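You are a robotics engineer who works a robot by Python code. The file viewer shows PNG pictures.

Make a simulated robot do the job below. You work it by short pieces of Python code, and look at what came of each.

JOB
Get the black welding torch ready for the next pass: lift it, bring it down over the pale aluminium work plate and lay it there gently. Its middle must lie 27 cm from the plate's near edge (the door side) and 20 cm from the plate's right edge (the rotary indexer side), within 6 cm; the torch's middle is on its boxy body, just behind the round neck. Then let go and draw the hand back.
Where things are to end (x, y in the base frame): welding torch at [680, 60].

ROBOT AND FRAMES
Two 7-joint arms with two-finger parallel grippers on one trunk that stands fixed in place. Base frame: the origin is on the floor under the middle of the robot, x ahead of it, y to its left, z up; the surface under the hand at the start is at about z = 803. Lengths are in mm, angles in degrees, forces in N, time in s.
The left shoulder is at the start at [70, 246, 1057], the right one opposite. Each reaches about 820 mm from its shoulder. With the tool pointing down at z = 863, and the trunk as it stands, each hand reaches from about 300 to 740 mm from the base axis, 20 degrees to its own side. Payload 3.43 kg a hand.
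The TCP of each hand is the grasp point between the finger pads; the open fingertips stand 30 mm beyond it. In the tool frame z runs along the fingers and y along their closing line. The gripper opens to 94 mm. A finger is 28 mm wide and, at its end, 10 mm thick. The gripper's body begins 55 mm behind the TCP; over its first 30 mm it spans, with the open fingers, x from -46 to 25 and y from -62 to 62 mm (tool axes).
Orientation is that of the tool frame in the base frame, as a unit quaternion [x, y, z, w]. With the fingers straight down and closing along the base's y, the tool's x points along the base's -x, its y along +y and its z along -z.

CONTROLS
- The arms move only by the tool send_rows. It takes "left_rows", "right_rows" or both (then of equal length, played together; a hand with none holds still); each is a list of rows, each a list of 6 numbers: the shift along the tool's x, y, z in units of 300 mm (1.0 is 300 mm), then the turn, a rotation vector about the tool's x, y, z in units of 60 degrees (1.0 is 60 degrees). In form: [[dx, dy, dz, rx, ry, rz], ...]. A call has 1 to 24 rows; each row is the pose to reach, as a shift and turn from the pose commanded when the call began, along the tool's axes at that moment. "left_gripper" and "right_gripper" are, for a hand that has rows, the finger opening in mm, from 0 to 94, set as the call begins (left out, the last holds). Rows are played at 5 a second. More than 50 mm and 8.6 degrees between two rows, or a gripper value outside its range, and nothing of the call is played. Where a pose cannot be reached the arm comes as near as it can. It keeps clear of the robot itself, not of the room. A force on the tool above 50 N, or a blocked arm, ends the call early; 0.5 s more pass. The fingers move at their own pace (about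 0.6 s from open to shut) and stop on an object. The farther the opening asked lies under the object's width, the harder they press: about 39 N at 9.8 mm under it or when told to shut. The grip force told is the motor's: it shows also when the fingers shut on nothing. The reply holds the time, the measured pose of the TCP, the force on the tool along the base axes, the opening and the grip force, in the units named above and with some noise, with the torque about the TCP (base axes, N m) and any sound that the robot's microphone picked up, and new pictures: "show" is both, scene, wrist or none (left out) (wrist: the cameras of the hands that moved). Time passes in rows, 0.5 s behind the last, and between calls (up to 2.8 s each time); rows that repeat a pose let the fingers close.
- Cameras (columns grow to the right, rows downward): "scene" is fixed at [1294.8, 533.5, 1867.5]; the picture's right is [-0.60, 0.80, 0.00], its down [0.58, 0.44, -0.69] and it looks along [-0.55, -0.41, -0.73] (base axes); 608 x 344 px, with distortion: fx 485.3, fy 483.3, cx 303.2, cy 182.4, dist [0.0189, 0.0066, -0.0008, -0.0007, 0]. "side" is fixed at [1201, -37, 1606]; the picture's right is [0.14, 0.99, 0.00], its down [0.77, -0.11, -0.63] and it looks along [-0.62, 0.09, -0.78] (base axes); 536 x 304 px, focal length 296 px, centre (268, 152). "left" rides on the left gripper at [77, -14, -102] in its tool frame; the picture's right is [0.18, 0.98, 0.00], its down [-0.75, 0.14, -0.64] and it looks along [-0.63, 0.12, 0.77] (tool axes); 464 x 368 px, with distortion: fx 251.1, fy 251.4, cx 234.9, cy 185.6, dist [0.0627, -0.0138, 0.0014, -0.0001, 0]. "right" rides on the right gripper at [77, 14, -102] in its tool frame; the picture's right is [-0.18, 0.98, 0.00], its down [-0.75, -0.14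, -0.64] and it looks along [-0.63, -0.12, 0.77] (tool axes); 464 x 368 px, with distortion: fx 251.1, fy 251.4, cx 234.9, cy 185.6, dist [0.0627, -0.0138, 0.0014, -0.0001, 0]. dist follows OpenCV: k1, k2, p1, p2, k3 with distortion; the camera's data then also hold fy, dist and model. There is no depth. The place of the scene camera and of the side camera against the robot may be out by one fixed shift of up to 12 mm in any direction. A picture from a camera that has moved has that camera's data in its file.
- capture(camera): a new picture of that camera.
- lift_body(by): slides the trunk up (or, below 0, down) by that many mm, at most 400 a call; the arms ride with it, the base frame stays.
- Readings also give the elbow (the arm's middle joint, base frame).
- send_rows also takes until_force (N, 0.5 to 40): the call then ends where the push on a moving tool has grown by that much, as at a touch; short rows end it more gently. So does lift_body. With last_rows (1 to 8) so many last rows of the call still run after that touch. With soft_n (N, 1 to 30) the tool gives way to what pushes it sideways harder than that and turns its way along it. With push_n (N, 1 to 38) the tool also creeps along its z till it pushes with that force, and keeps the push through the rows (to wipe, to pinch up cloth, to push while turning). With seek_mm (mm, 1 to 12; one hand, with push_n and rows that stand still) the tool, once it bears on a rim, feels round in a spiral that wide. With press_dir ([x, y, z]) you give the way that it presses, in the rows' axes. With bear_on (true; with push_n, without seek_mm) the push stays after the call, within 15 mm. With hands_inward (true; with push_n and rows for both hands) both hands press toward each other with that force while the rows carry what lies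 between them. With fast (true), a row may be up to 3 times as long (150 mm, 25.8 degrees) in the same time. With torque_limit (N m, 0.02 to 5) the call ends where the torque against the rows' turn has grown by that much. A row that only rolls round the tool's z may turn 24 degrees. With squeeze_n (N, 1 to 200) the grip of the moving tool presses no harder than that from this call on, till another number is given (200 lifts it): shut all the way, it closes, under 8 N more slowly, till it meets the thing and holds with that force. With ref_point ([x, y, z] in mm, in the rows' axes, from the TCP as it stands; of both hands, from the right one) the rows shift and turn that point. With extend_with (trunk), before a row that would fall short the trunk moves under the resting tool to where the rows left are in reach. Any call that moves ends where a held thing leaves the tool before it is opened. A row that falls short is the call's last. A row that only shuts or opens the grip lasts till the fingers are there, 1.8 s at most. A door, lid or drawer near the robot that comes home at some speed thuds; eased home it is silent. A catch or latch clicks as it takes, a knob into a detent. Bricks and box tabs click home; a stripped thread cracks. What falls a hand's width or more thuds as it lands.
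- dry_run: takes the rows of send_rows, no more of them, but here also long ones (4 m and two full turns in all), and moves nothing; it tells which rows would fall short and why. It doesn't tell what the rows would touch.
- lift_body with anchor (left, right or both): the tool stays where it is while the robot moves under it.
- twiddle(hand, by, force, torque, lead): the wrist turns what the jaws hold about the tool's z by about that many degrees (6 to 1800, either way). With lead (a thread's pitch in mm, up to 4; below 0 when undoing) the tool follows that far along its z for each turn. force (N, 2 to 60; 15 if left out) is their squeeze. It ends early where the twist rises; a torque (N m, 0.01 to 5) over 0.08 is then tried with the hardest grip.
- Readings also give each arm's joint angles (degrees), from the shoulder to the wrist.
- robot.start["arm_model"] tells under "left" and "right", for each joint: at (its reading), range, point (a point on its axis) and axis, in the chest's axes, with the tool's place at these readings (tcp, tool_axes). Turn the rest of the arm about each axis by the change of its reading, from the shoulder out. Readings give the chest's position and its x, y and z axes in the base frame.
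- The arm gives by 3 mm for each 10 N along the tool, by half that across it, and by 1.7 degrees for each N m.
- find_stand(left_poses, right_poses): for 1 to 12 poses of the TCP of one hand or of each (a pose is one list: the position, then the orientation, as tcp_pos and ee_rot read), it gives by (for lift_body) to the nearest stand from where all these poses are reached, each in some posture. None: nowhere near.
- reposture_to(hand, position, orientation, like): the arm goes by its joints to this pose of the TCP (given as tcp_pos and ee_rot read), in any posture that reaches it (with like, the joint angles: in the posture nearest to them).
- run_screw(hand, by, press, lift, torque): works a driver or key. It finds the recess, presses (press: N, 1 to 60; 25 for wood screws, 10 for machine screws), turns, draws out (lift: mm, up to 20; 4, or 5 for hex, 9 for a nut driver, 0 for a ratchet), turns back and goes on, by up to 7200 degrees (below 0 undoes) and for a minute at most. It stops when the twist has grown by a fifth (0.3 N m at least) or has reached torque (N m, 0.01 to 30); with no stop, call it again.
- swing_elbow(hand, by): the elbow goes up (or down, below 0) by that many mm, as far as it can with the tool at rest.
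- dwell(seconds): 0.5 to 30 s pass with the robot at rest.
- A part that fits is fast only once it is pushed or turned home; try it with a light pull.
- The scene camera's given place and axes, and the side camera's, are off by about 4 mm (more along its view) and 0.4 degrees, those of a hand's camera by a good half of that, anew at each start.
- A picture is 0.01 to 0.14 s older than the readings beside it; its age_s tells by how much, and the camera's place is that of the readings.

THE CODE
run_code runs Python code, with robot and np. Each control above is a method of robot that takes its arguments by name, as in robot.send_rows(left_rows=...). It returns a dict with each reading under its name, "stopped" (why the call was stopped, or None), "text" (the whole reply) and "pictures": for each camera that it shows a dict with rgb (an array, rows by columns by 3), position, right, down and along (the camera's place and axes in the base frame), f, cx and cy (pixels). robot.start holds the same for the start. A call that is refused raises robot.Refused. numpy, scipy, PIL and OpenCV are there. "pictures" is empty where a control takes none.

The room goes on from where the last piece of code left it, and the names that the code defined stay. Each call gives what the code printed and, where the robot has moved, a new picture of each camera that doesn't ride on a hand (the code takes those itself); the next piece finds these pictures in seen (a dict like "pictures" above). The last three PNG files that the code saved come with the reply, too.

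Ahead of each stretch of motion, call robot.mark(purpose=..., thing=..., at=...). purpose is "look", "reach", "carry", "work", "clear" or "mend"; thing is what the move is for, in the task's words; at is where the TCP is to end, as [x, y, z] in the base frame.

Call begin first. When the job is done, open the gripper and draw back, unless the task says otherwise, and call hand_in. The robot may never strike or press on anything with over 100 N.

Request:
begin()

```text
The code runs in /workdir/runs/start0.
clock: 0.0
left_tcp_pos: [507.7, 295.1, 1136.3]
left_ee_rot: [0.0, 1.0, 0.0, 0.0]
left_force: [-0.6, 0.6, -0.2]
left_wrist_torque: [-0.02, -0.01, 0.03]
left_opening: 93.7
left_finger_force: 0.0
left_joint angles: [164.9, 1.7, -5.9, 80.3, 31.5, -101.8, 25.5]
left_elbow: [175.8, 257.7, 1330.6]
right_tcp_pos: [564.1, -164.5, 1073.0]
right_ee_rot: [0.0, 1.0, 0.0, 0.0]
right_force: [-0.8, 0.2, -0.1]
right_wrist_torque: [-0.02, 0.0, 0.05]
right_opening: 94.1
right_finger_force: 0.1
right_joint angles: [151.0, -2.4, 11.0, 72.0, 25.2, -94.7, 39.9]
right_elbow: [235.8, -227.6, 1299.0]
trunk travel left (down, up): [-637.0, 203.0]
chest position: [1.4, 0.7, 1057.1]
chest axes: [[1.0, -0.0002, -0.0001], [0.0002, 1.0, 0.0], [0.0001, 0.0, 1.0]]
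at 0 s; pictures: scene, side
```

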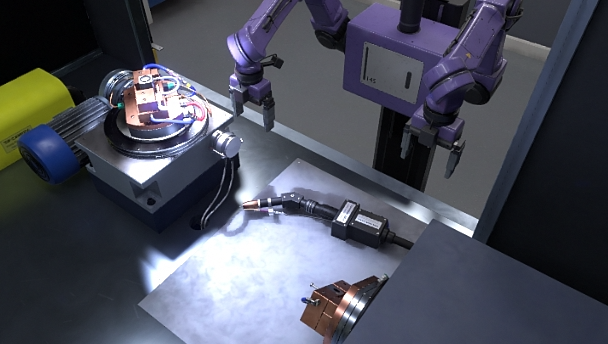

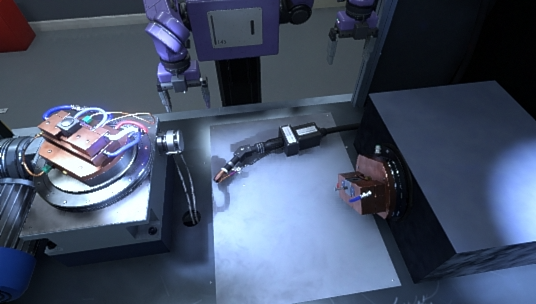

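```python
import numpy as np, cv2
from PIL import Image
print(robot.start.keys())
P=robot.start['pictures']
for k,v in P.items():
    print(k,{a:b for a,b in v.items() if a!='rgb'})
def save(p,name,box=None,s=3):
    im=Image.fromarray(p['rgb'])
    if box: im=im.crop(box)
    im=im.resize((int(im.width*s),int(im.height*s)),Image.LANCZOS); im.save(name)
save(P['scene'],'a.png',(200,140,470,344),5)
save(P['side'],'b.png',(190,90,430,304),5)
print(robot.start['arm_model'])
```

```text
dict_keys(['stopped', 'text', 'clock', 'left_tcp_pos', 'left_ee_rot', 'left_force', 'left_wrist_torque', 'left_opening', 'left_finger_force', 'left_joint angles', 'left_elbow', 'right_tcp_pos', 'right_ee_rot', 'right_force', 'right_wrist_torque', 'right_opening', 'right_finger_force', 'right_joint angles', 'right_elbow', 'trunk travel left (down, up)', 'chest position', 'chest axes', 'pictures', 'arm_model'])
scene {'position': array([1294.8,  533.5, 1867.5]), 'right': array([-0.5991,  0.8007,  0.    ]), 'down': array([ 0.5833,  0.4364, -0.685 ]), 'along': array([-0.5485, -0.4104, -0.7285]), 'f': 485.3, 'cx': 303.2, 'cy': 182.4, 'fy': 483.3, 'dist': array([ 0.0189,  0.0066, -0.0008, -0.0007,  0.    ]), 'model': 'radial', 'age_s': 0.037}
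right {'position': array([ 485.4, -150.6, 1172.7]), 'right': array([ 1.844e-01,  9.828e-01, -2.000e-04]), 'down': array([ 0.7535, -0.1412,  0.642 ]), 'along': array([ 0.631 , -0.1185, -0.7667]), 'f': 251.1, 'cx': 234.9, 'cy': 185.6, 'fy': 251.4, 'dist': array([ 0.0627, -0.0138,  0.0014, -0.0001,  0.    ]), 'model': 'radial', 'age_s': 0.036}
left {'position': array([ 431.5,  278.6, 1237.7]), 'right': array([-1.822e-01,  9.833e-01, -6.000e-04]), 'down': array([0.7537, 0.14  , 0.6421]), 'along': array([ 0.6315,  0.1165, -0.7666]), 'f': 251.1, 'cx': 234.9, 'cy': 185.6, 'fy': 251.4, 'dist': array([ 0.0627, -0.0138,  0.0014, -0.0001,  0.    ]), 'model': 'radial', 'age_s': 0.045}
side {'position': array([1201.,  -37., 1606.]), 'right': array([0.1437, 0.9896, 0.    ]), 'down': array([ 0.7705, -0.1119, -0.6275]), 'along': array([-0.621 ,  0.0902, -0.7786]), 'f': 295.9, 'cx': 268.0, 'cy': 152.0, 'age_s': 0.044}
{'left': {'at': [164.88, 1.74, -5.87, 80.28, 31.5, -101.83, 25.47], 'range': [[-66.0, 170.0], [-23.0, 147.0], [-147.0, 147.0], [2.0, 144.0], [-164.0, 164.0], [-164.0, 164.0], [-172.0, 172.0]], 'point': [[69.8, 177.0, 0.1], [69.8, 246.2, 0.1], [92.5, 248.9, 83.9], [173.7, 258.1, 271.7], [282.5, 269.8, 291.0], [507.6, 293.9, 269.2], [507.6, 293.9, 214.2]], 'axis': [[0.0, -1.0, 0.0], [-0.9654, 0.0, 0.2607], [-0.2606, -0.0303, -0.965], [-0.1067, 0.9943, -0.0025], [-0.9898, -0.1059, 0.0957], [-0.3734, -0.7814, 0.5001], [-0.0008, 0.0003, 1.0]], 'slides': [False, False, False, False, False, False, False], 'tcp': [507.8, 293.8, 79.2], 'tool_axes': [[-1.0, 0.0008, -0.0008], [0.0008, 1.0, -0.0003], [0.0008, -0.0003, -1.0]]}, 'right': {'at': [151.03, -2.38, 10.97, 72.02, 25.18, -94.66, 39.88], 'range': [[-66.0, 170.0], [-23.0, 147.0], [-147.0, 147.0], [2.0, 144.0], [-164.0, 164.0], [-164.0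, 164.0], [-172.0, 172.0]], 'point': [[69.8, -177.1, 0.1], [69.8, -246.3, 0.1], [111.9, -242.7, 76.0], [235.3, -228.6, 238.9], [344.1, -208.5, 247.7], [563.1, -164.4, 204.8], [563.1, -164.4, 149.8]], 'axis': [[0.0, -1.0, 0.0], [0.8749, 0.0, -0.4842], [0.4838, 0.0416, 0.8742], [-0.1863, 0.9809, 0.0565], [0.9627, 0.1938, -0.189], [0.5552, -0.6646, -0.5], [0.0003, 0.0, -1.0]], 'slides': [False, False, False, False, False, False, False], 'tcp': [563.2, -164.4, 14.8], 'tool_axes': [[-1.0, 0.0003, -0.0003], [0.0003, 1.0, 0.0], [0.0003, 0.0, -1.0]]}}
at 0 s; pictures: a.png, b.png
```

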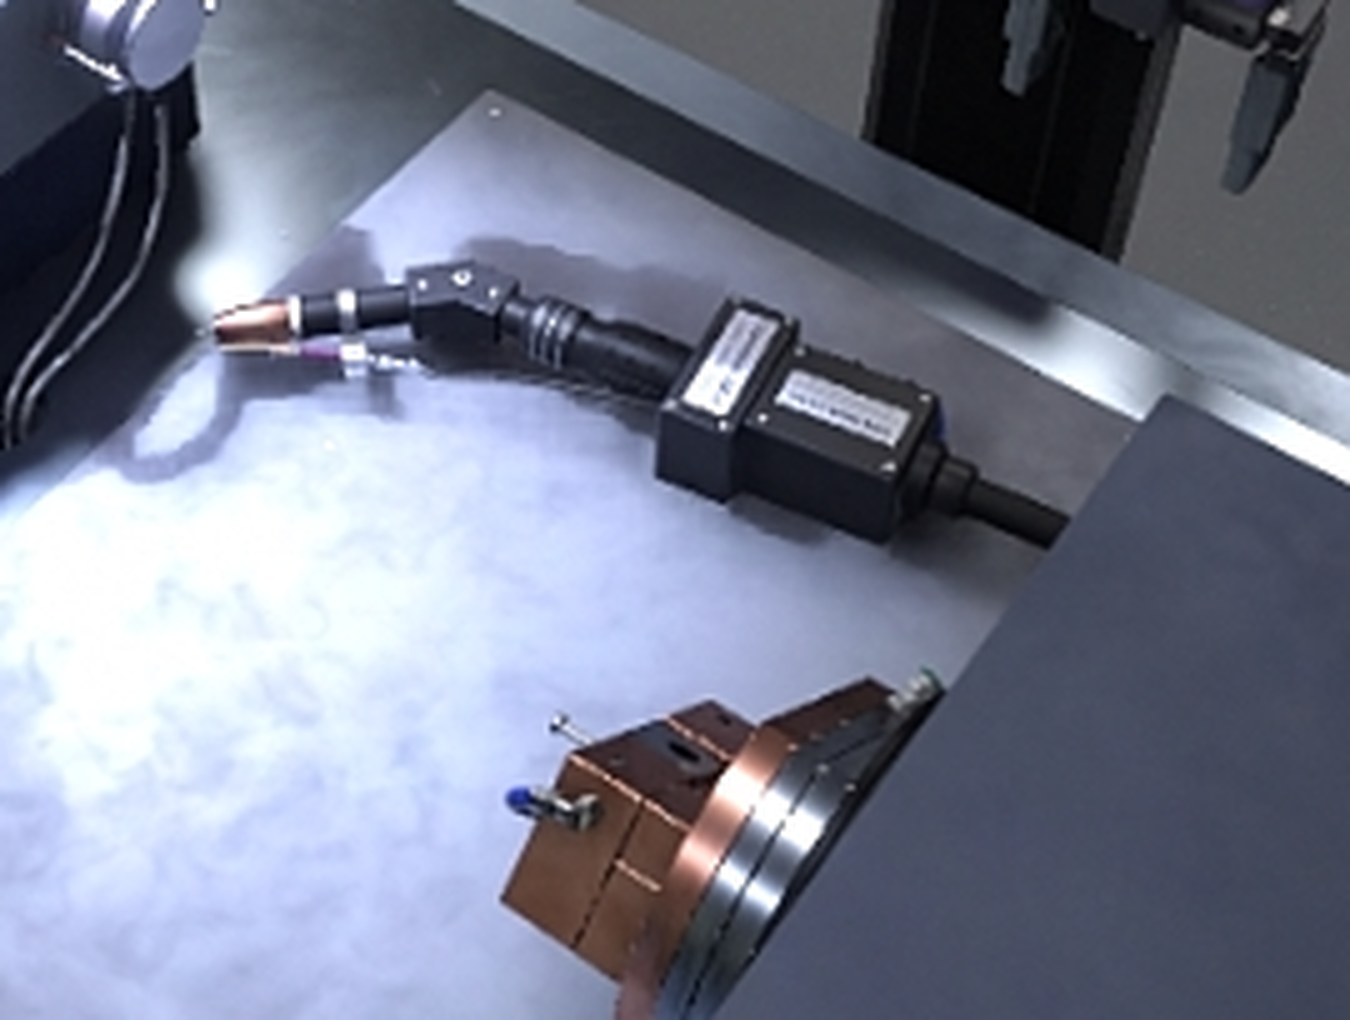

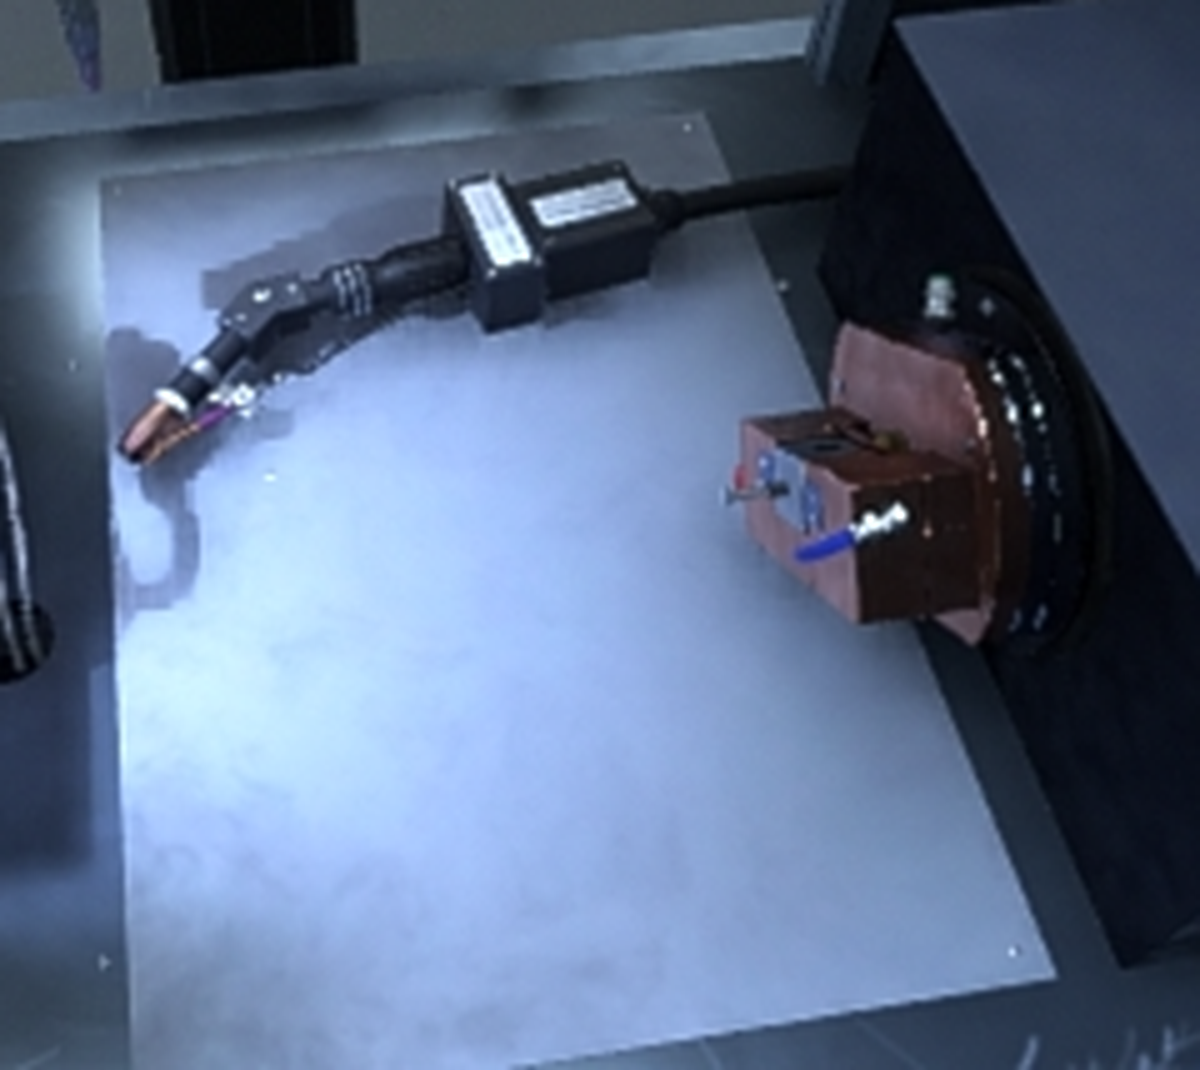

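```python
def gam(p,g=0.6):
    q=dict(p); q['rgb']=(255*(p['rgb']/255.)**g).astype(np.uint8); return q
save(gam(P['left']),'a.png',None,3)
save(gam(P['right']),'b.png',None,3)
save(gam(P['side']),'c.png',None,3)
```

```text
at 0 s; pictures: a.png, b.png, c.png
```

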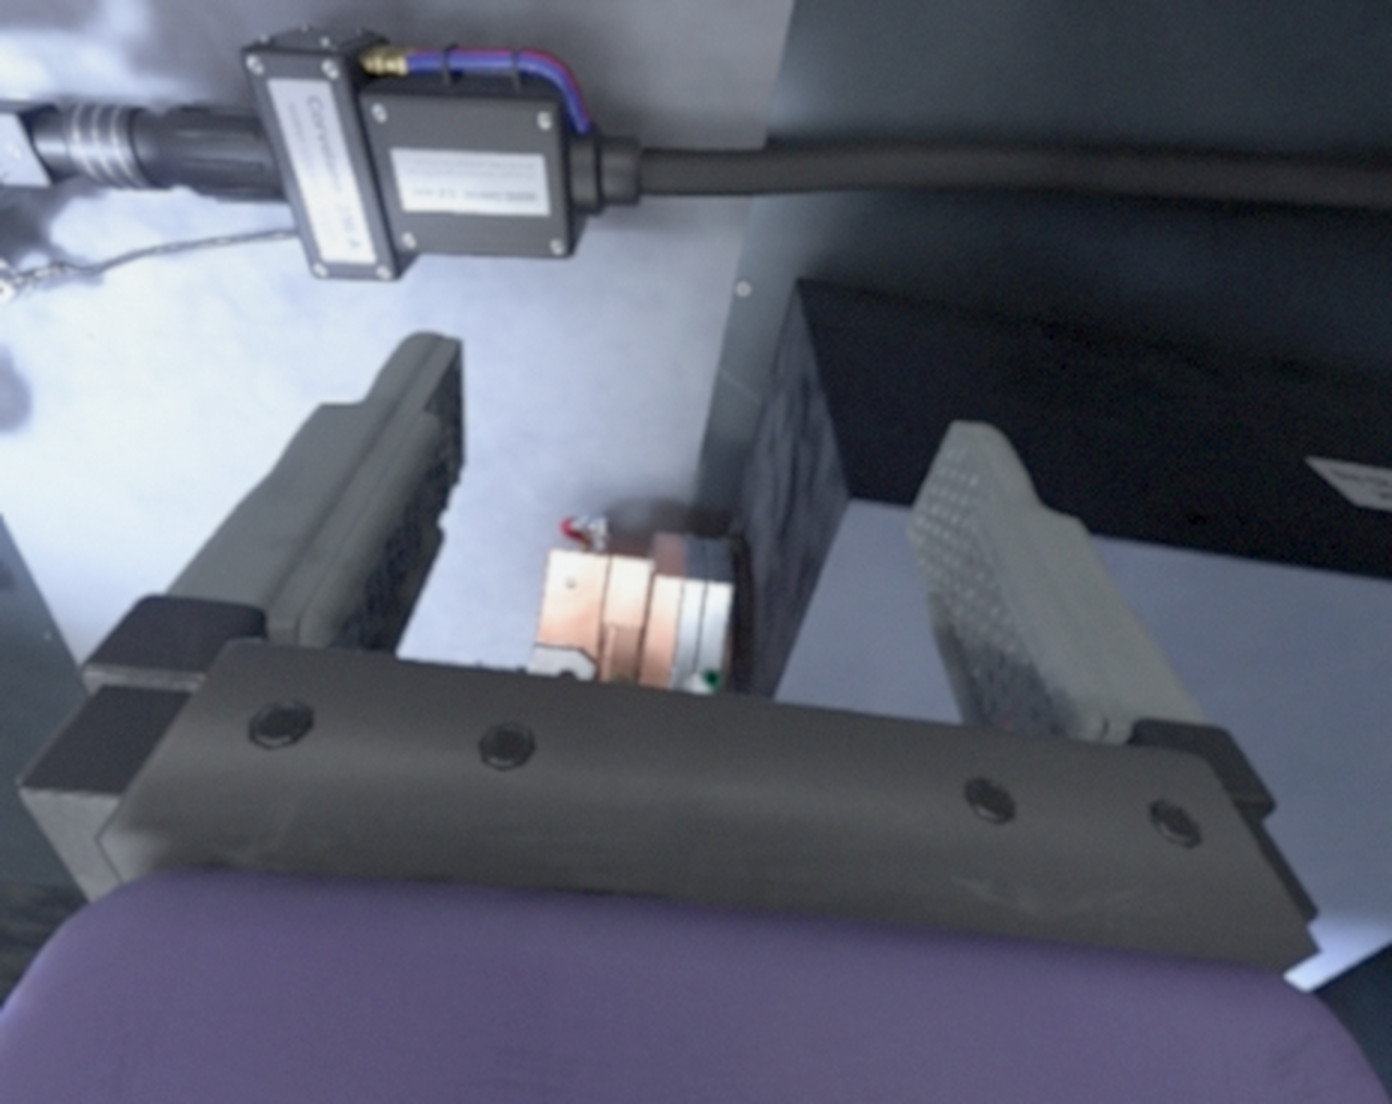

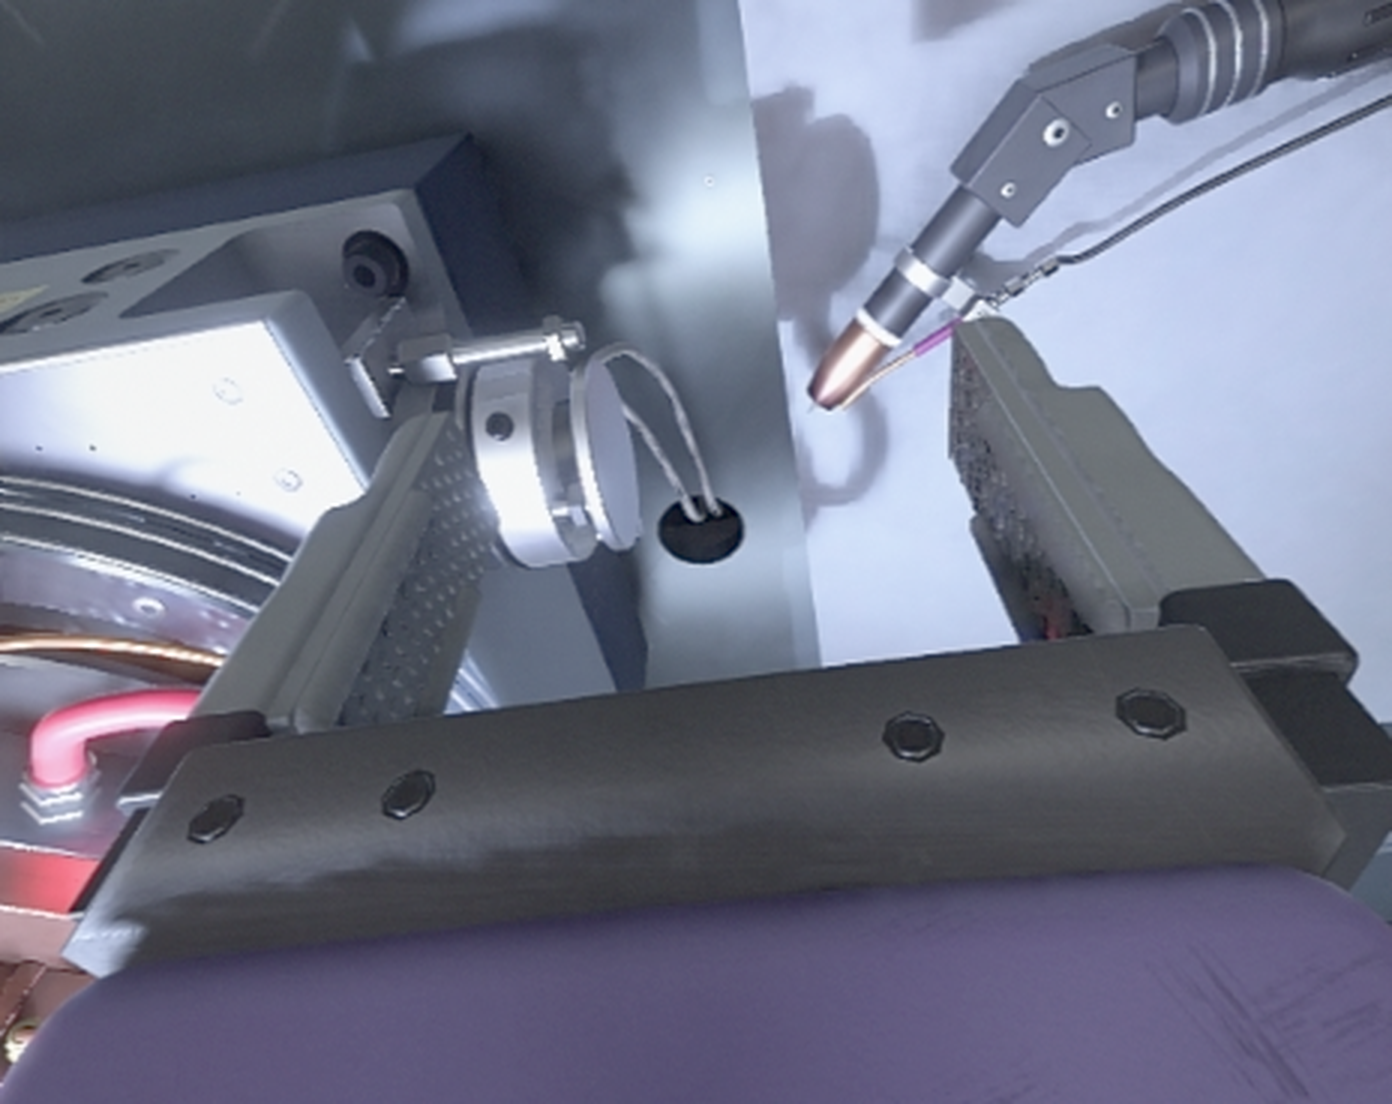

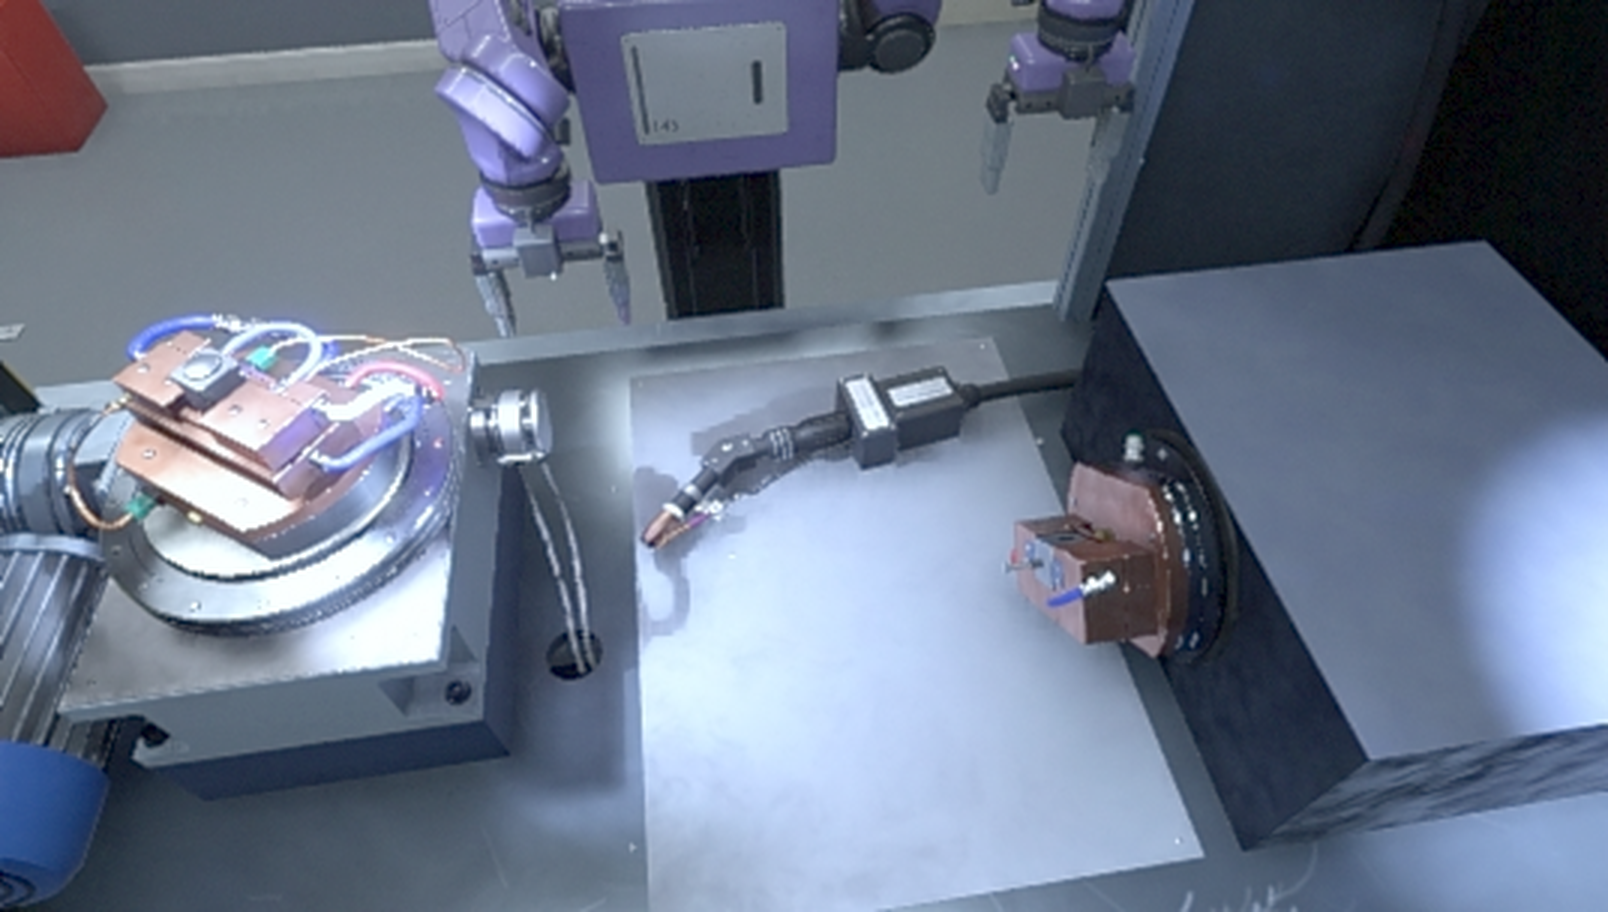

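```python
def KD(p):
    K=np.array([[p['f'],0,p['cx']],[0,p.get('fy',p['f']),p['cy']],[0,0,1.]])
    return K,np.array(p.get('dist',np.zeros(5)),float)
def ray(p,u,v):
    K,D=KD(p)
    x,y=cv2.undistortPoints(np.array([[[u,v]]],float),K,D)[0,0]
    d=x*p['right']+y*p['down']+p['along']; return np.array(p['position'],float),d/np.linalg.norm(d)
def onz(p,u,v,z):
    o,d=ray(p,u,v); return o+d*(z-o[2])/d[2]
def proj(p,X):
    K,D=KD(p); X=np.atleast_2d(np.array(X,float))-p['position']
    C=X@np.array([p['right'],p['down'],p['along']]).T
    return cv2.projectPoints(C,np.zeros(3),np.zeros(3),K,D)[0][:,0]
def tri(*obs):
    A=np.zeros((3,3));b=np.zeros(3);R=[ray(*o) for o in obs]
    for o,d in R:
        M=np.eye(3)-np.outer(d,d);A+=M;b+=M@o
    X=np.linalg.solve(A,b)
    return X.round(1),[round(float(np.linalg.norm(np.cross(X-o,d))),1) for o,d in R]
sc=lambda u,v:(P['scene'],200+u/5-.5,140+v/5-.5)
sd=lambda u,v:(P['side'],190+u/5-.5,90+v/5-.5)
sd3=lambda u,v:(P['side'],u/3-.5,v/3-.5)
L=lambda u,v:(P['left'],u/3-.5,v/3-.5)
Rr=lambda u,v:(P['right'],u/3-.5,v/3-.5)
print('plate NR',tri(sc(490,90),sd(101,179)))
print('plate NL',onz(*sd(704,112),803),'FL',onz(*sd(1056,975),803), 'FR',onz(P['scene'],138,304,803))
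print('tip',tri(sc(215,328),sd(128,455),Rr(818,400)))
print('knuckle screw',tri(sc(461,276),sd(262,296),Rr(1056,131)))
print('block screw near-right',tri(sc(733,303),sd(453,183),L(254,63)))
print('block screw near-left',tri(sc(792,321),sd(497,176),L(331,67)))
print('block screw far-left',tri(sc(724,425),sd(537,261),L(384,272)))
print('block screw far-right',tri(sc(668,402),sd(492,270),L(320,270)))
print('body screw near-right',tri(sc(801,351),L(379,113)))
print('body screw near-left',tri(sc(926,398),L(545,120)))
print('body screw far-left',tri(sc(888,466),L(557,246)))
print('body screw far-right',tri(sc(763,418),L(408,241)))
print('box top corner',tri(sc(1166,395),sd(893,20),L(850,498)))
print('box bottom corner',tri(sd(820,272),L(798,280)))
print('green',tri(sc(930,680),sd(938,282),L(711,678)))
print('fixture top far corner',tri(sc(570,757),sd(855,484)))
print('fixture bottom far corner',tri(sc(501,898),sd(860,622)))
print('fixture top near corner',tri(sc(712,702),sd(742,420)),tri(sd(742,420),L(551,551)))
print('fixture bolt',tri(sc(558,722),sd(727,495)))
for u,v in [(640,172),(760,170),(900,167),(1100,172),(1390,182)]: print('cable',onz(*L(u,v),830).round(),onz(*L(u,v),812).round())
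def ortho(p,z,x0=330,x1=1050,y0=-350,y1=700,s=1.2):
    xs=np.arange(x0,x1,1/s);ys=np.arange(y0,y1,1/s)
    X,Y=np.meshgrid(xs,ys,indexing='ij')
    uv=proj(p,np.c_[X.ravel(),Y.ravel(),np.full(X.size,z)]).reshape(*X.shape,2).astype(np.float32)
    im=cv2.remap(gam(p)['rgb'],uv[...,0],uv[...,1],cv2.INTER_CUBIC)
    im=np.ascontiguousarray(im)
    for x in range(int(np.ceil(x0/100))*100,x1,100):
        r=int((x-x0)*s);cv2.line(im,(0,r),(im.shape[1],r),(255,255,0),1);cv2.putText(im,str(x),(2,r-2),0,.5,(255,255,0),1)
    for y in range(int(np.ceil(y0/100))*100,y1,100):
        c=int((y-y0)*s);cv2.line(im,(c,0),(c,im.shape[0]),(255,255,0),1);cv2.putText(im,str(y),(c+2,14),0,.5,(255,255,0),1)
    return im
Image.fromarray(ortho(P['side'],805)).save('a.png')
Image.fromarray(ortho(P['left'],815)).save('b.png')
save(gam(P['scene'],.5),'c.png',None,2.5)
```

```text
plate NR (array([ 424.5, -138.6,  819.3]), [4.9, 4.9])
plate NL [396.14749485 326.22110845 803.        ] FL [1040.68848239  329.71349997  803.        ] FR [1059.43267223 -143.29656576  803.        ]
tip (array([ 678.7, -130.3,  831.1]), [8.8, 6.4, 3.3])
knuckle screw (array([575.6, -35.4, 847.7]), [8.8, 5.1, 4.3])
block screw near-right (array([514.8, 104.9, 867.1]), [8.4, 7.8, 2.8])
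block screw near-left (array([509.3, 136.6, 867.2]), [5.8, 5.3, 1.3])
block screw far-left (array([590.2, 147.8, 866.6]), [7.1, 6.5, 2.2])
block screw far-right (array([595.2, 117. , 867.3]), [7.8, 7.2, 3.5])
body screw near-right (array([523.8, 149.6, 856.5]), [1.4, 1.4])
body screw near-left (array([512.2, 220.5, 857.6]), [1.2, 1.2])
body screw far-left (array([563.9, 228.1, 858. ]), [1.3, 1.3])
body screw far-right (array([575.6, 158.1, 857.2]), [1.0, 1.0])
box top corner (array([ 570.2,  354.8, 1027.5]), [6.5, 6.5, 1.1])
box bottom corner (array([573.8, 358. , 810.9]), [0.9, 0.9])
green (array([729. , 336. , 975.6]), [7.2, 7.0, 1.3])
fixture top far corner (array([860.7, 239.4, 995.2]), [7.8, 7.8])
fixture bottom far corner (array([906.8, 238.7, 943.1]), [7.1, 7.1])
fixture top near corner (array([744.6, 238.7, 885.3]), [6.8, 6.8]) (array([735.2, 239.3, 883.3]), [0.6, 0.6])
fixture bolt (array([816.2, 201.3, 924.9]), [6.9, 6.9])
cable [531. 264. 830.] [535. 263. 812.]
cable [519. 321. 830.] [523. 323. 812.]
cable [506. 388. 830.] [510. 393. 812.]
cable [492. 484. 830.] [495. 493. 812.]
cable [474. 621. 830.] [476. 636. 812.]
at 0 s; pictures: a.png, b.png, c.png
```

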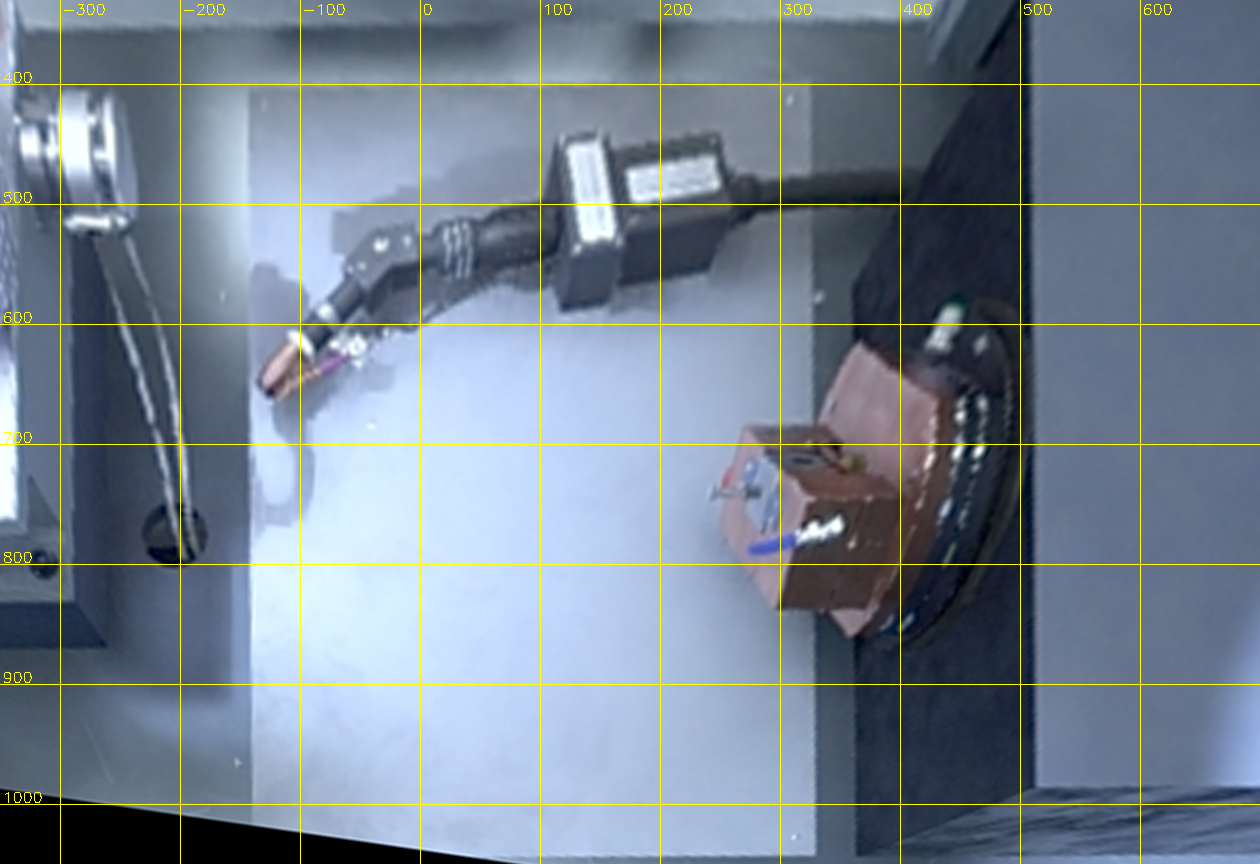

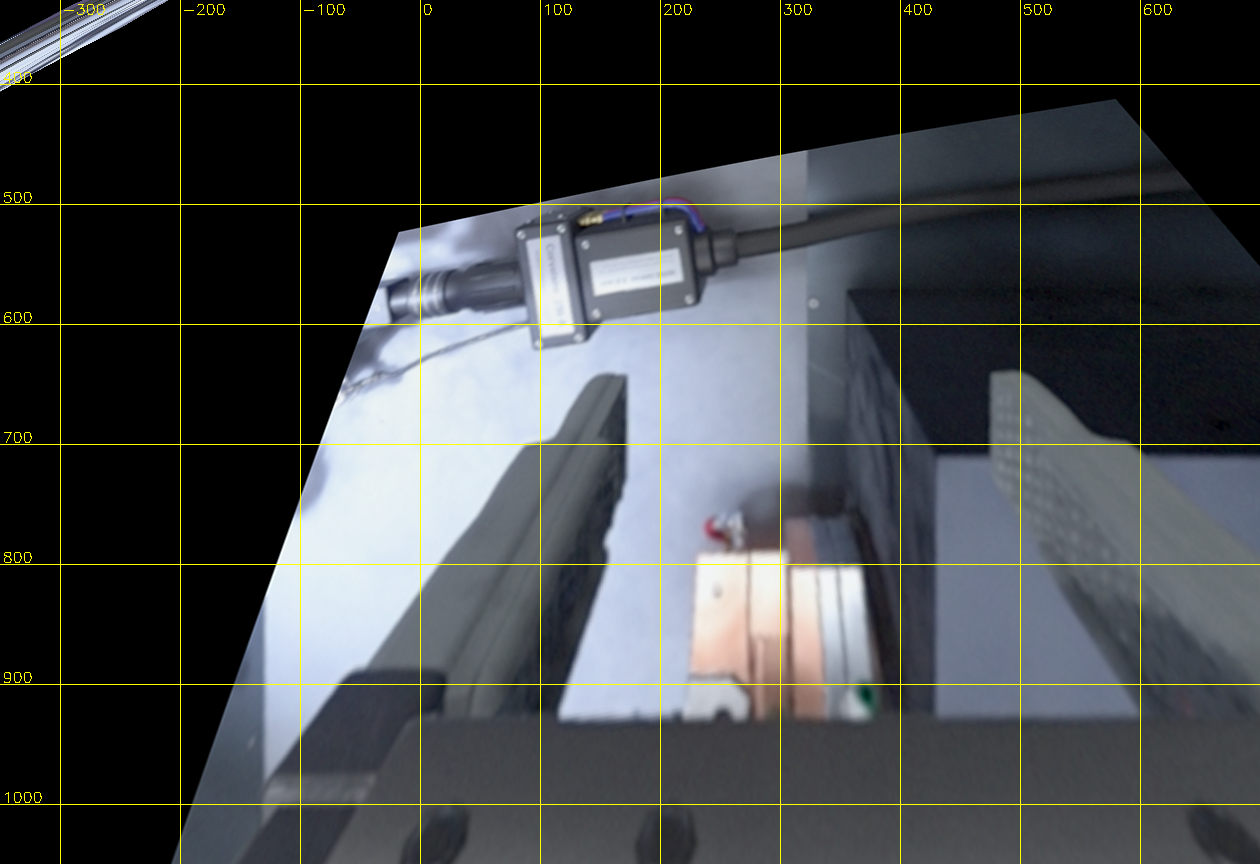

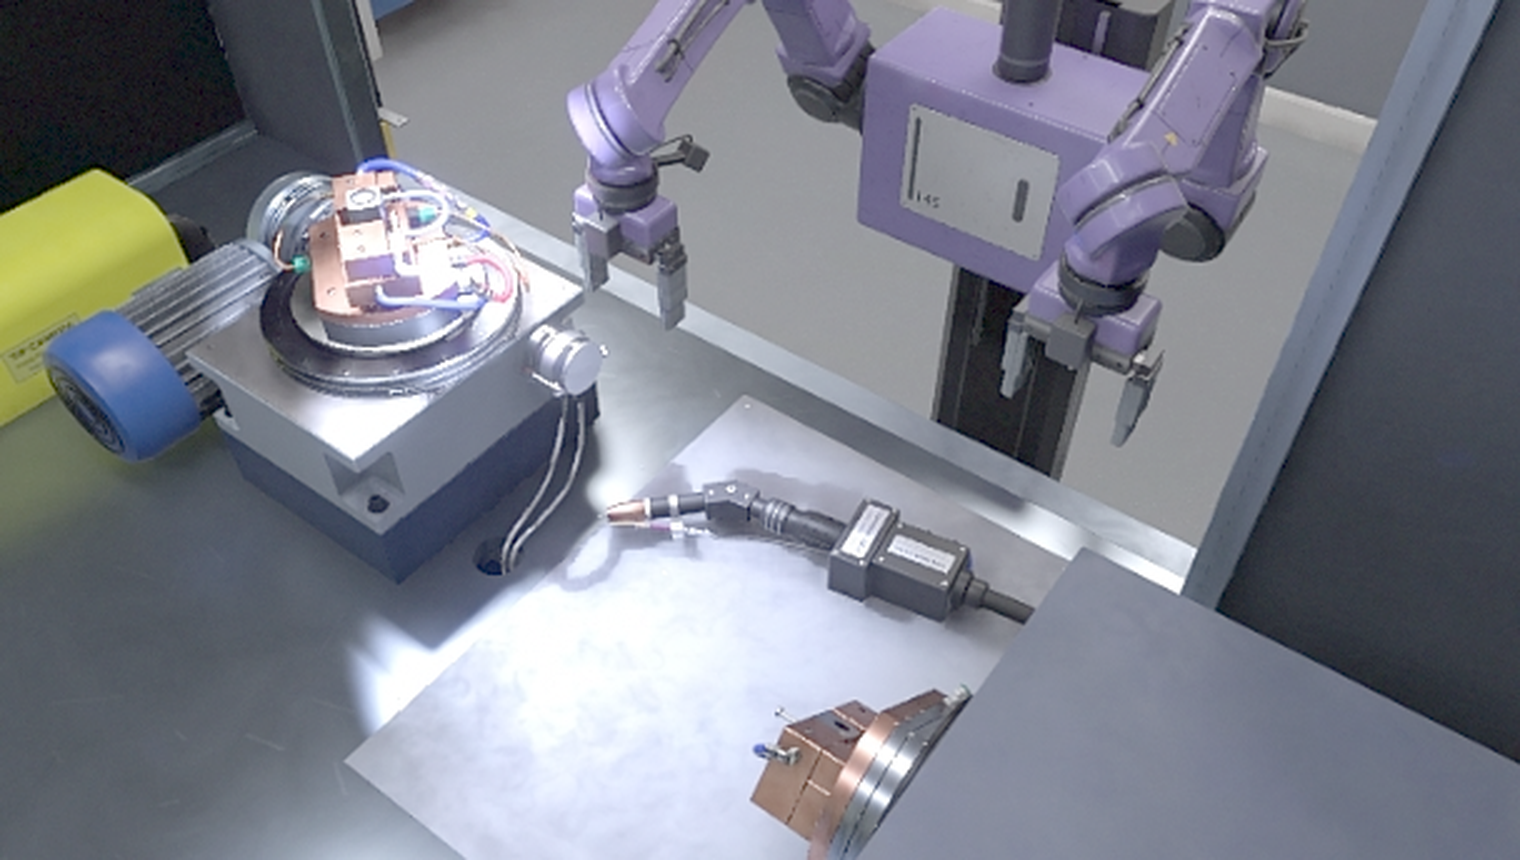

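```python
def avg(cam,n=6):
    ps=[]
    for i in range(n):
        r=robot.capture(camera=cam); ps.append(r['pictures'][cam])
    q=dict(ps[-1]); q['rgb']=np.mean([p['rgb'] for p in ps],0).round().astype(np.uint8)
    for k in ['position','right','down','along']: q[k]=np.mean([p[k] for p in ps],0)
    return q
A={c:avg(c,4) for c in ['left','scene','side']}
print(A['left']['position'])
save(gam(A['left']),'a.png',(0,0,230,110),7)
save(gam(A['scene'],.5),'b.png',(290,185,420,260),11)
save(gam(A['side'],.4),'c.png',(340,0,536,150),7)
```

```text
[ 431.5  278.6 1237.7]
at 0 s; pictures: a.png, b.png, c.png
```

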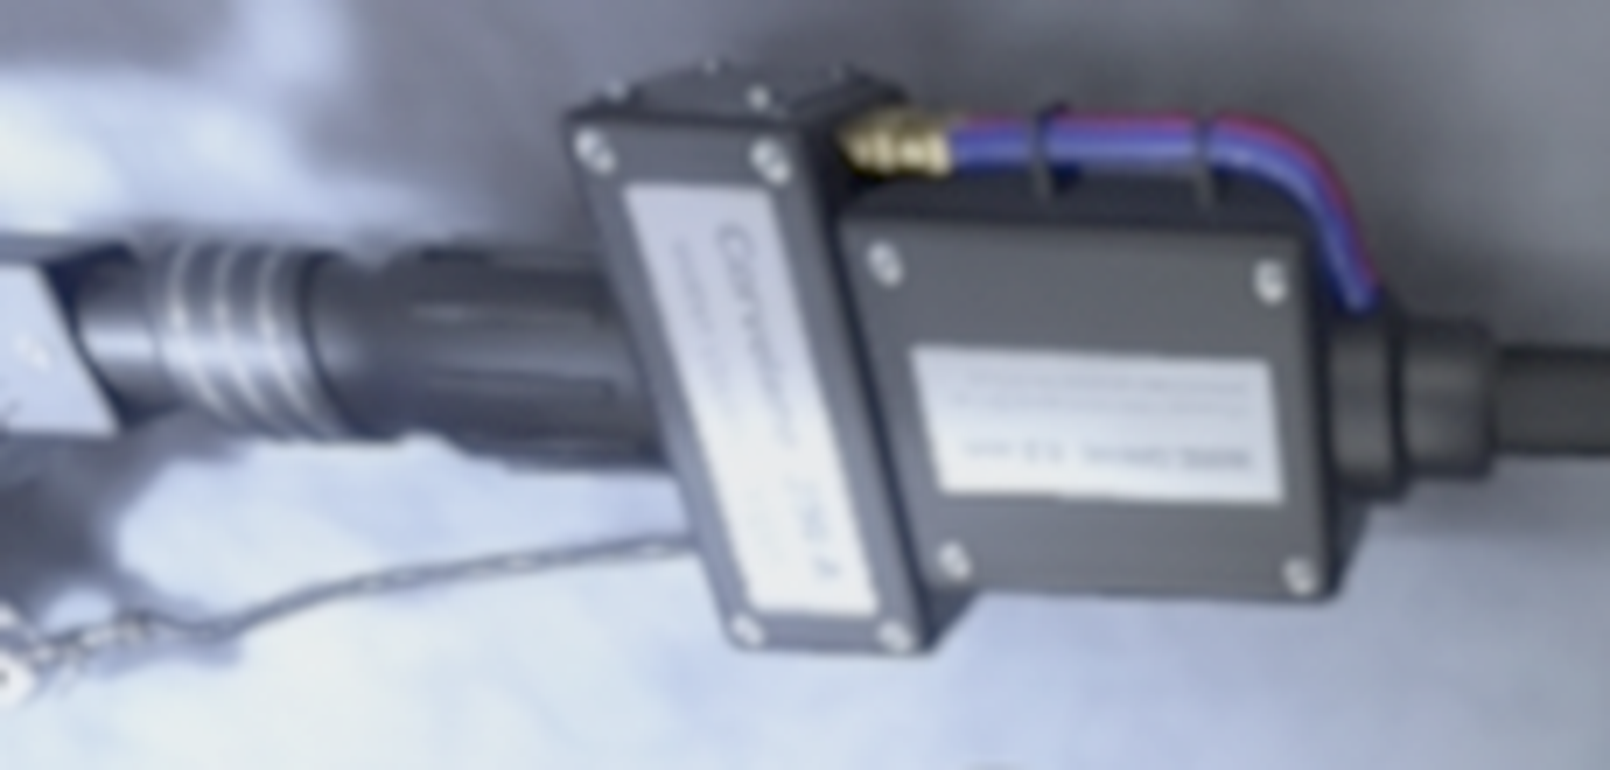

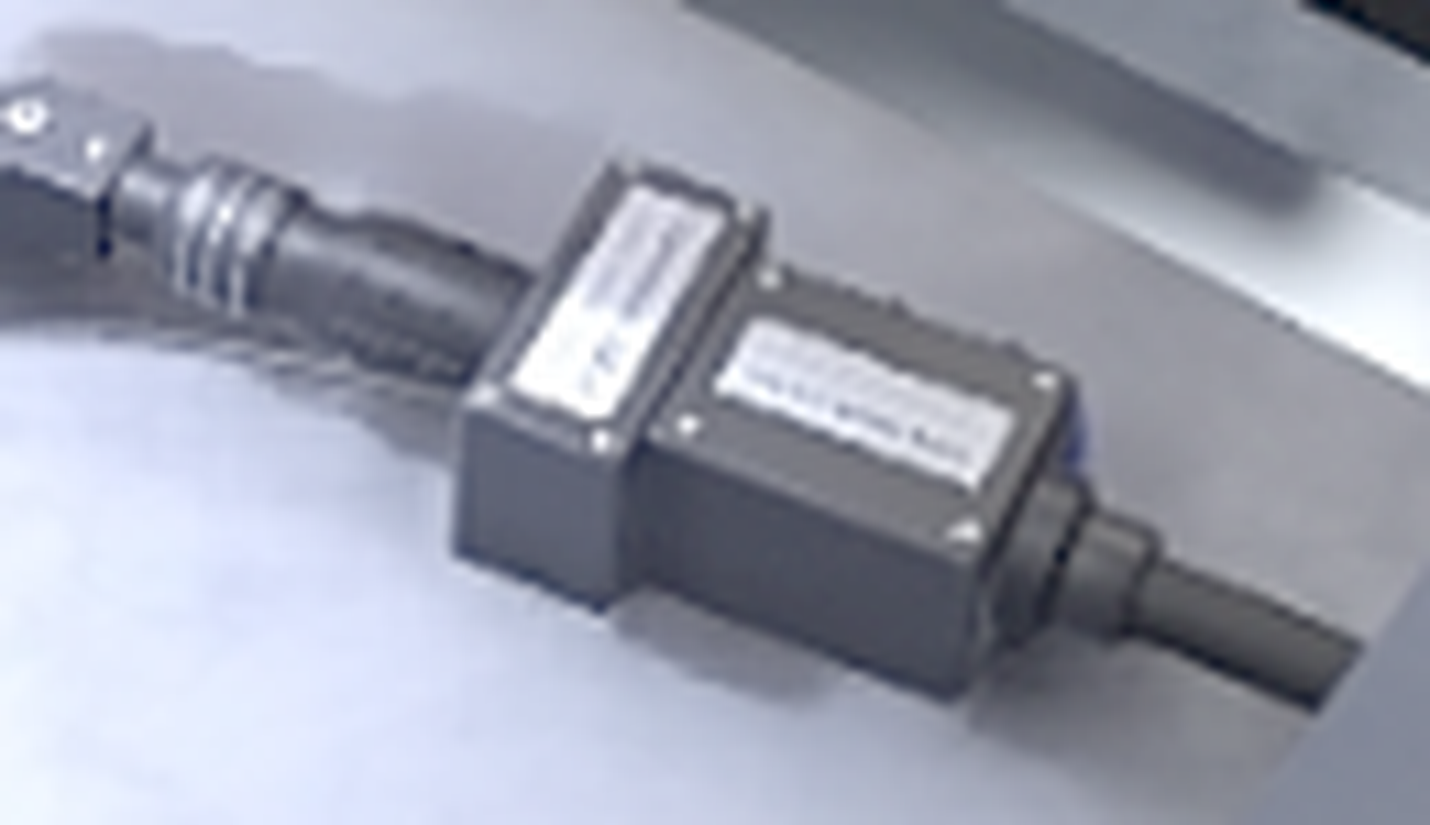

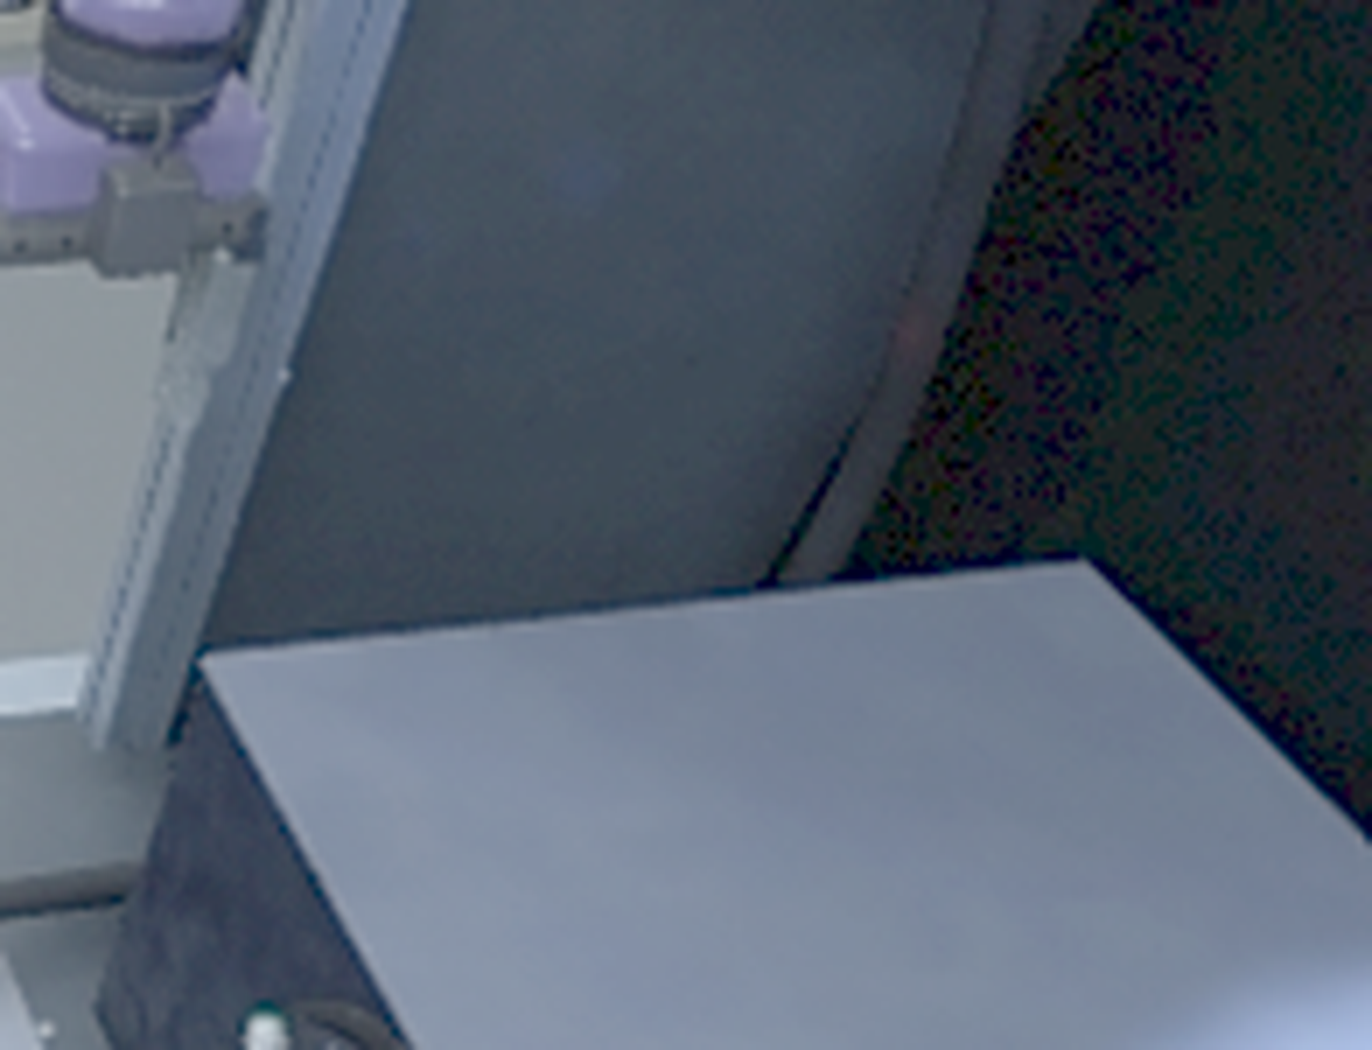

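```python
from scipy.spatial.transform import Rotation as Rot, Slerp
L7=lambda u,v:(A['left'],u/7-.5,v/7-.5)
S11=lambda u,v:(A['scene'],290+u/11-.5,185+v/11-.5)
pts={}
for n,a,b in [('b_nf',(594,152),(628,165)),('b_nr',(771,163),(746,212)),('b_fr',(896,636),(601,440)),('b_ff',(745,630),(486,394)),
              ('d_nf',(884,263),(770,277)),('d_nr',(1270,282),(1045,380)),('d_fr',(1299,575),(966,531)),('d_ff',(953,561),(687,424)),('kn',(30,349),(96,148))]:
    X,e=tri(L7(*a),S11(*b));pts[n]=X;print(n,X,e)
print('kn L+R',tri(L7(30,349),Rr(1114,109)),tri(S11(96,148),Rr(1114,109)))
C0=np.mean([pts[k] for k in ['b_nf','b_nr','b_fr','b_ff']],0);D0=np.mean([pts[k] for k in ['d_nf','d_nr','d_fr','d_ff']],0)
ax=(pts['d_nf']+pts['d_ff']-pts['d_nr']-pts['d_fr']);ax[2]=0;ax/=np.linalg.norm(ax);lat=np.array([-ax[1],ax[0],0])
print(C0,D0,ax,lat)
T=lambda X:np.array([(X-C0)@ax,(X-C0)@lat,X[2]]).round(1)
for n,uv,z in [('neck near',(520,243),833),('neck far',(580,470),833),('neck thin near',(340,255),833),('neck thin far',(380,440),833),('wire1',(690,543),833),('wire2',(520,562),833),('wire3',(380,580),833),('wire4',(220,632),833),
   ('block near edge',(680,117),865),('block far edge',(820,652),865),('block front',(640,380),865),('block rear',(868,400),865),('body near',(1080,225),857),('body far',(1120,596),857),('hose',(1120,150),840),('hose out',(1120,124),840),('gland n',(1440,320),833),('gland f',(1440,476),833)]:
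    print(n,T(onz(*L7(*uv),z)))
print('kn',T(pts['kn']),'bottom',tri(S11(603,610),(dict(A['scene'],position=pts['b_fr']+4*lat-4*ax,along=np.array([0,0,-1.])),303.2,182.4)))
```

```text
b_nf [516.  101.9 858.5] [1.7, 1.7]
b_nr [511.3 133.1 858.7] [0.8, 0.8]
b_fr [593.  145.  858.1] [1.8, 1.8]
b_ff [597.9 114.7 858. ] [1.5, 1.5]
d_nf [523.9 149.2 856.2] [1.7, 1.7]
d_nr [512.6 220.2 857.8] [1.2, 1.2]
d_fr [564.  228.3 858.3] [1.0, 1.0]
d_ff [575.5 157.9 856.8] [1.3, 1.3]
kn [577.3 -20.2 838.2] [0.9, 0.9]
kn L+R (array([571.7, -12.7, 846.4]), [2.5, 2.5]) (array([574.4, -15.7, 841.5]), [6.0, 6.0])
[554.55  123.675 858.325] [544.    188.9   857.275] [ 0.15918854 -0.9872482   0.        ] [0.9872482  0.15918854 0.        ]
neck near [ 45.8 -22.1 833. ]
neck far [ 49.9  18.7 833. ]
neck thin near [ 80.9 -18.4 833. ]
neck thin far [ 88.3  14.7 833. ]
wire1 [ 32.2  32.4 833. ]
wire2 [ 69.7  37.9 833. ]
wire3 [100.9  43.  833. ]
wire4 [140.1  55.8 833. ]
block near edge [ -6.2 -48.  865. ]
block far edge [ -3.2  42.8 865. ]
block front [ 15.3  -6.8 865. ]
block rear [-26.   -5.2 865. ]
body near [-69.4 -33.8 857. ]
body far [-64.8  31.8 857. ]
hose [-74.6 -43.1 840. ]
hose out [-75.3 -47.1 840. ]
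gland n [-132.1  -16.   833. ]
gland f [-130.5   13.   833. ]
kn [ 1.457e+02 -4.000e-01  8.382e+02] bottom (array([596.1, 149.9, 799. ]), [0.4, 0.4])
at 0 s; pictures: none, as the robot has not moved
```

```python
up=np.array([0,0,1.])
def Rtool(a,lean=0):
    z=-up*np.cos(np.radians(lean))+a*np.sin(np.radians(lean))
    x=-a-(-a@z)*z;x/=np.linalg.norm(x)
    return Rot.from_matrix(np.c_[x,np.cross(z,x),z])
cmd=[np.array(robot.start['left_tcp_pos'],float),Rot.from_quat(robot.start['left_ee_rot'])]
def rows_of(poses):
    p0,R0=cmd
    return [list(map(float,np.r_[R0.inv().apply(p-p0)/300,(R0.inv()*R).as_rotvec(degrees=True)/60])) for p,R in poses]
def ease(n):
    t=np.arange(1,n+1)/n; return t*t*(3-2*t)
G=C0-38*ax-4*lat;G[2]=841
Rz=Rot.from_euler('z',25,degrees=True)
M0=C0+5*ax
G1=np.array([680,60,M0[2]])+Rz.apply(G-M0)
print(G,G1)
for lean in (0,5):
    Rg=Rtool(ax,lean)
    r=robot.dry_run(left_rows=rows_of([(G+90*up,Rg),(G,Rg),(G+60*up,Rg),(G1+60*up,Rz*Rg),(G1,Rz*Rg),(G1+100*up,Rz*Rg)]))
    print(lean,r['text'])
```

```text
[544.55184283 160.55367749 841.        ] [652.54547509  93.33540253 841.        ]
0 every row is in reach
5 every row is in reach
at 0 s; pictures: scene, side
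```

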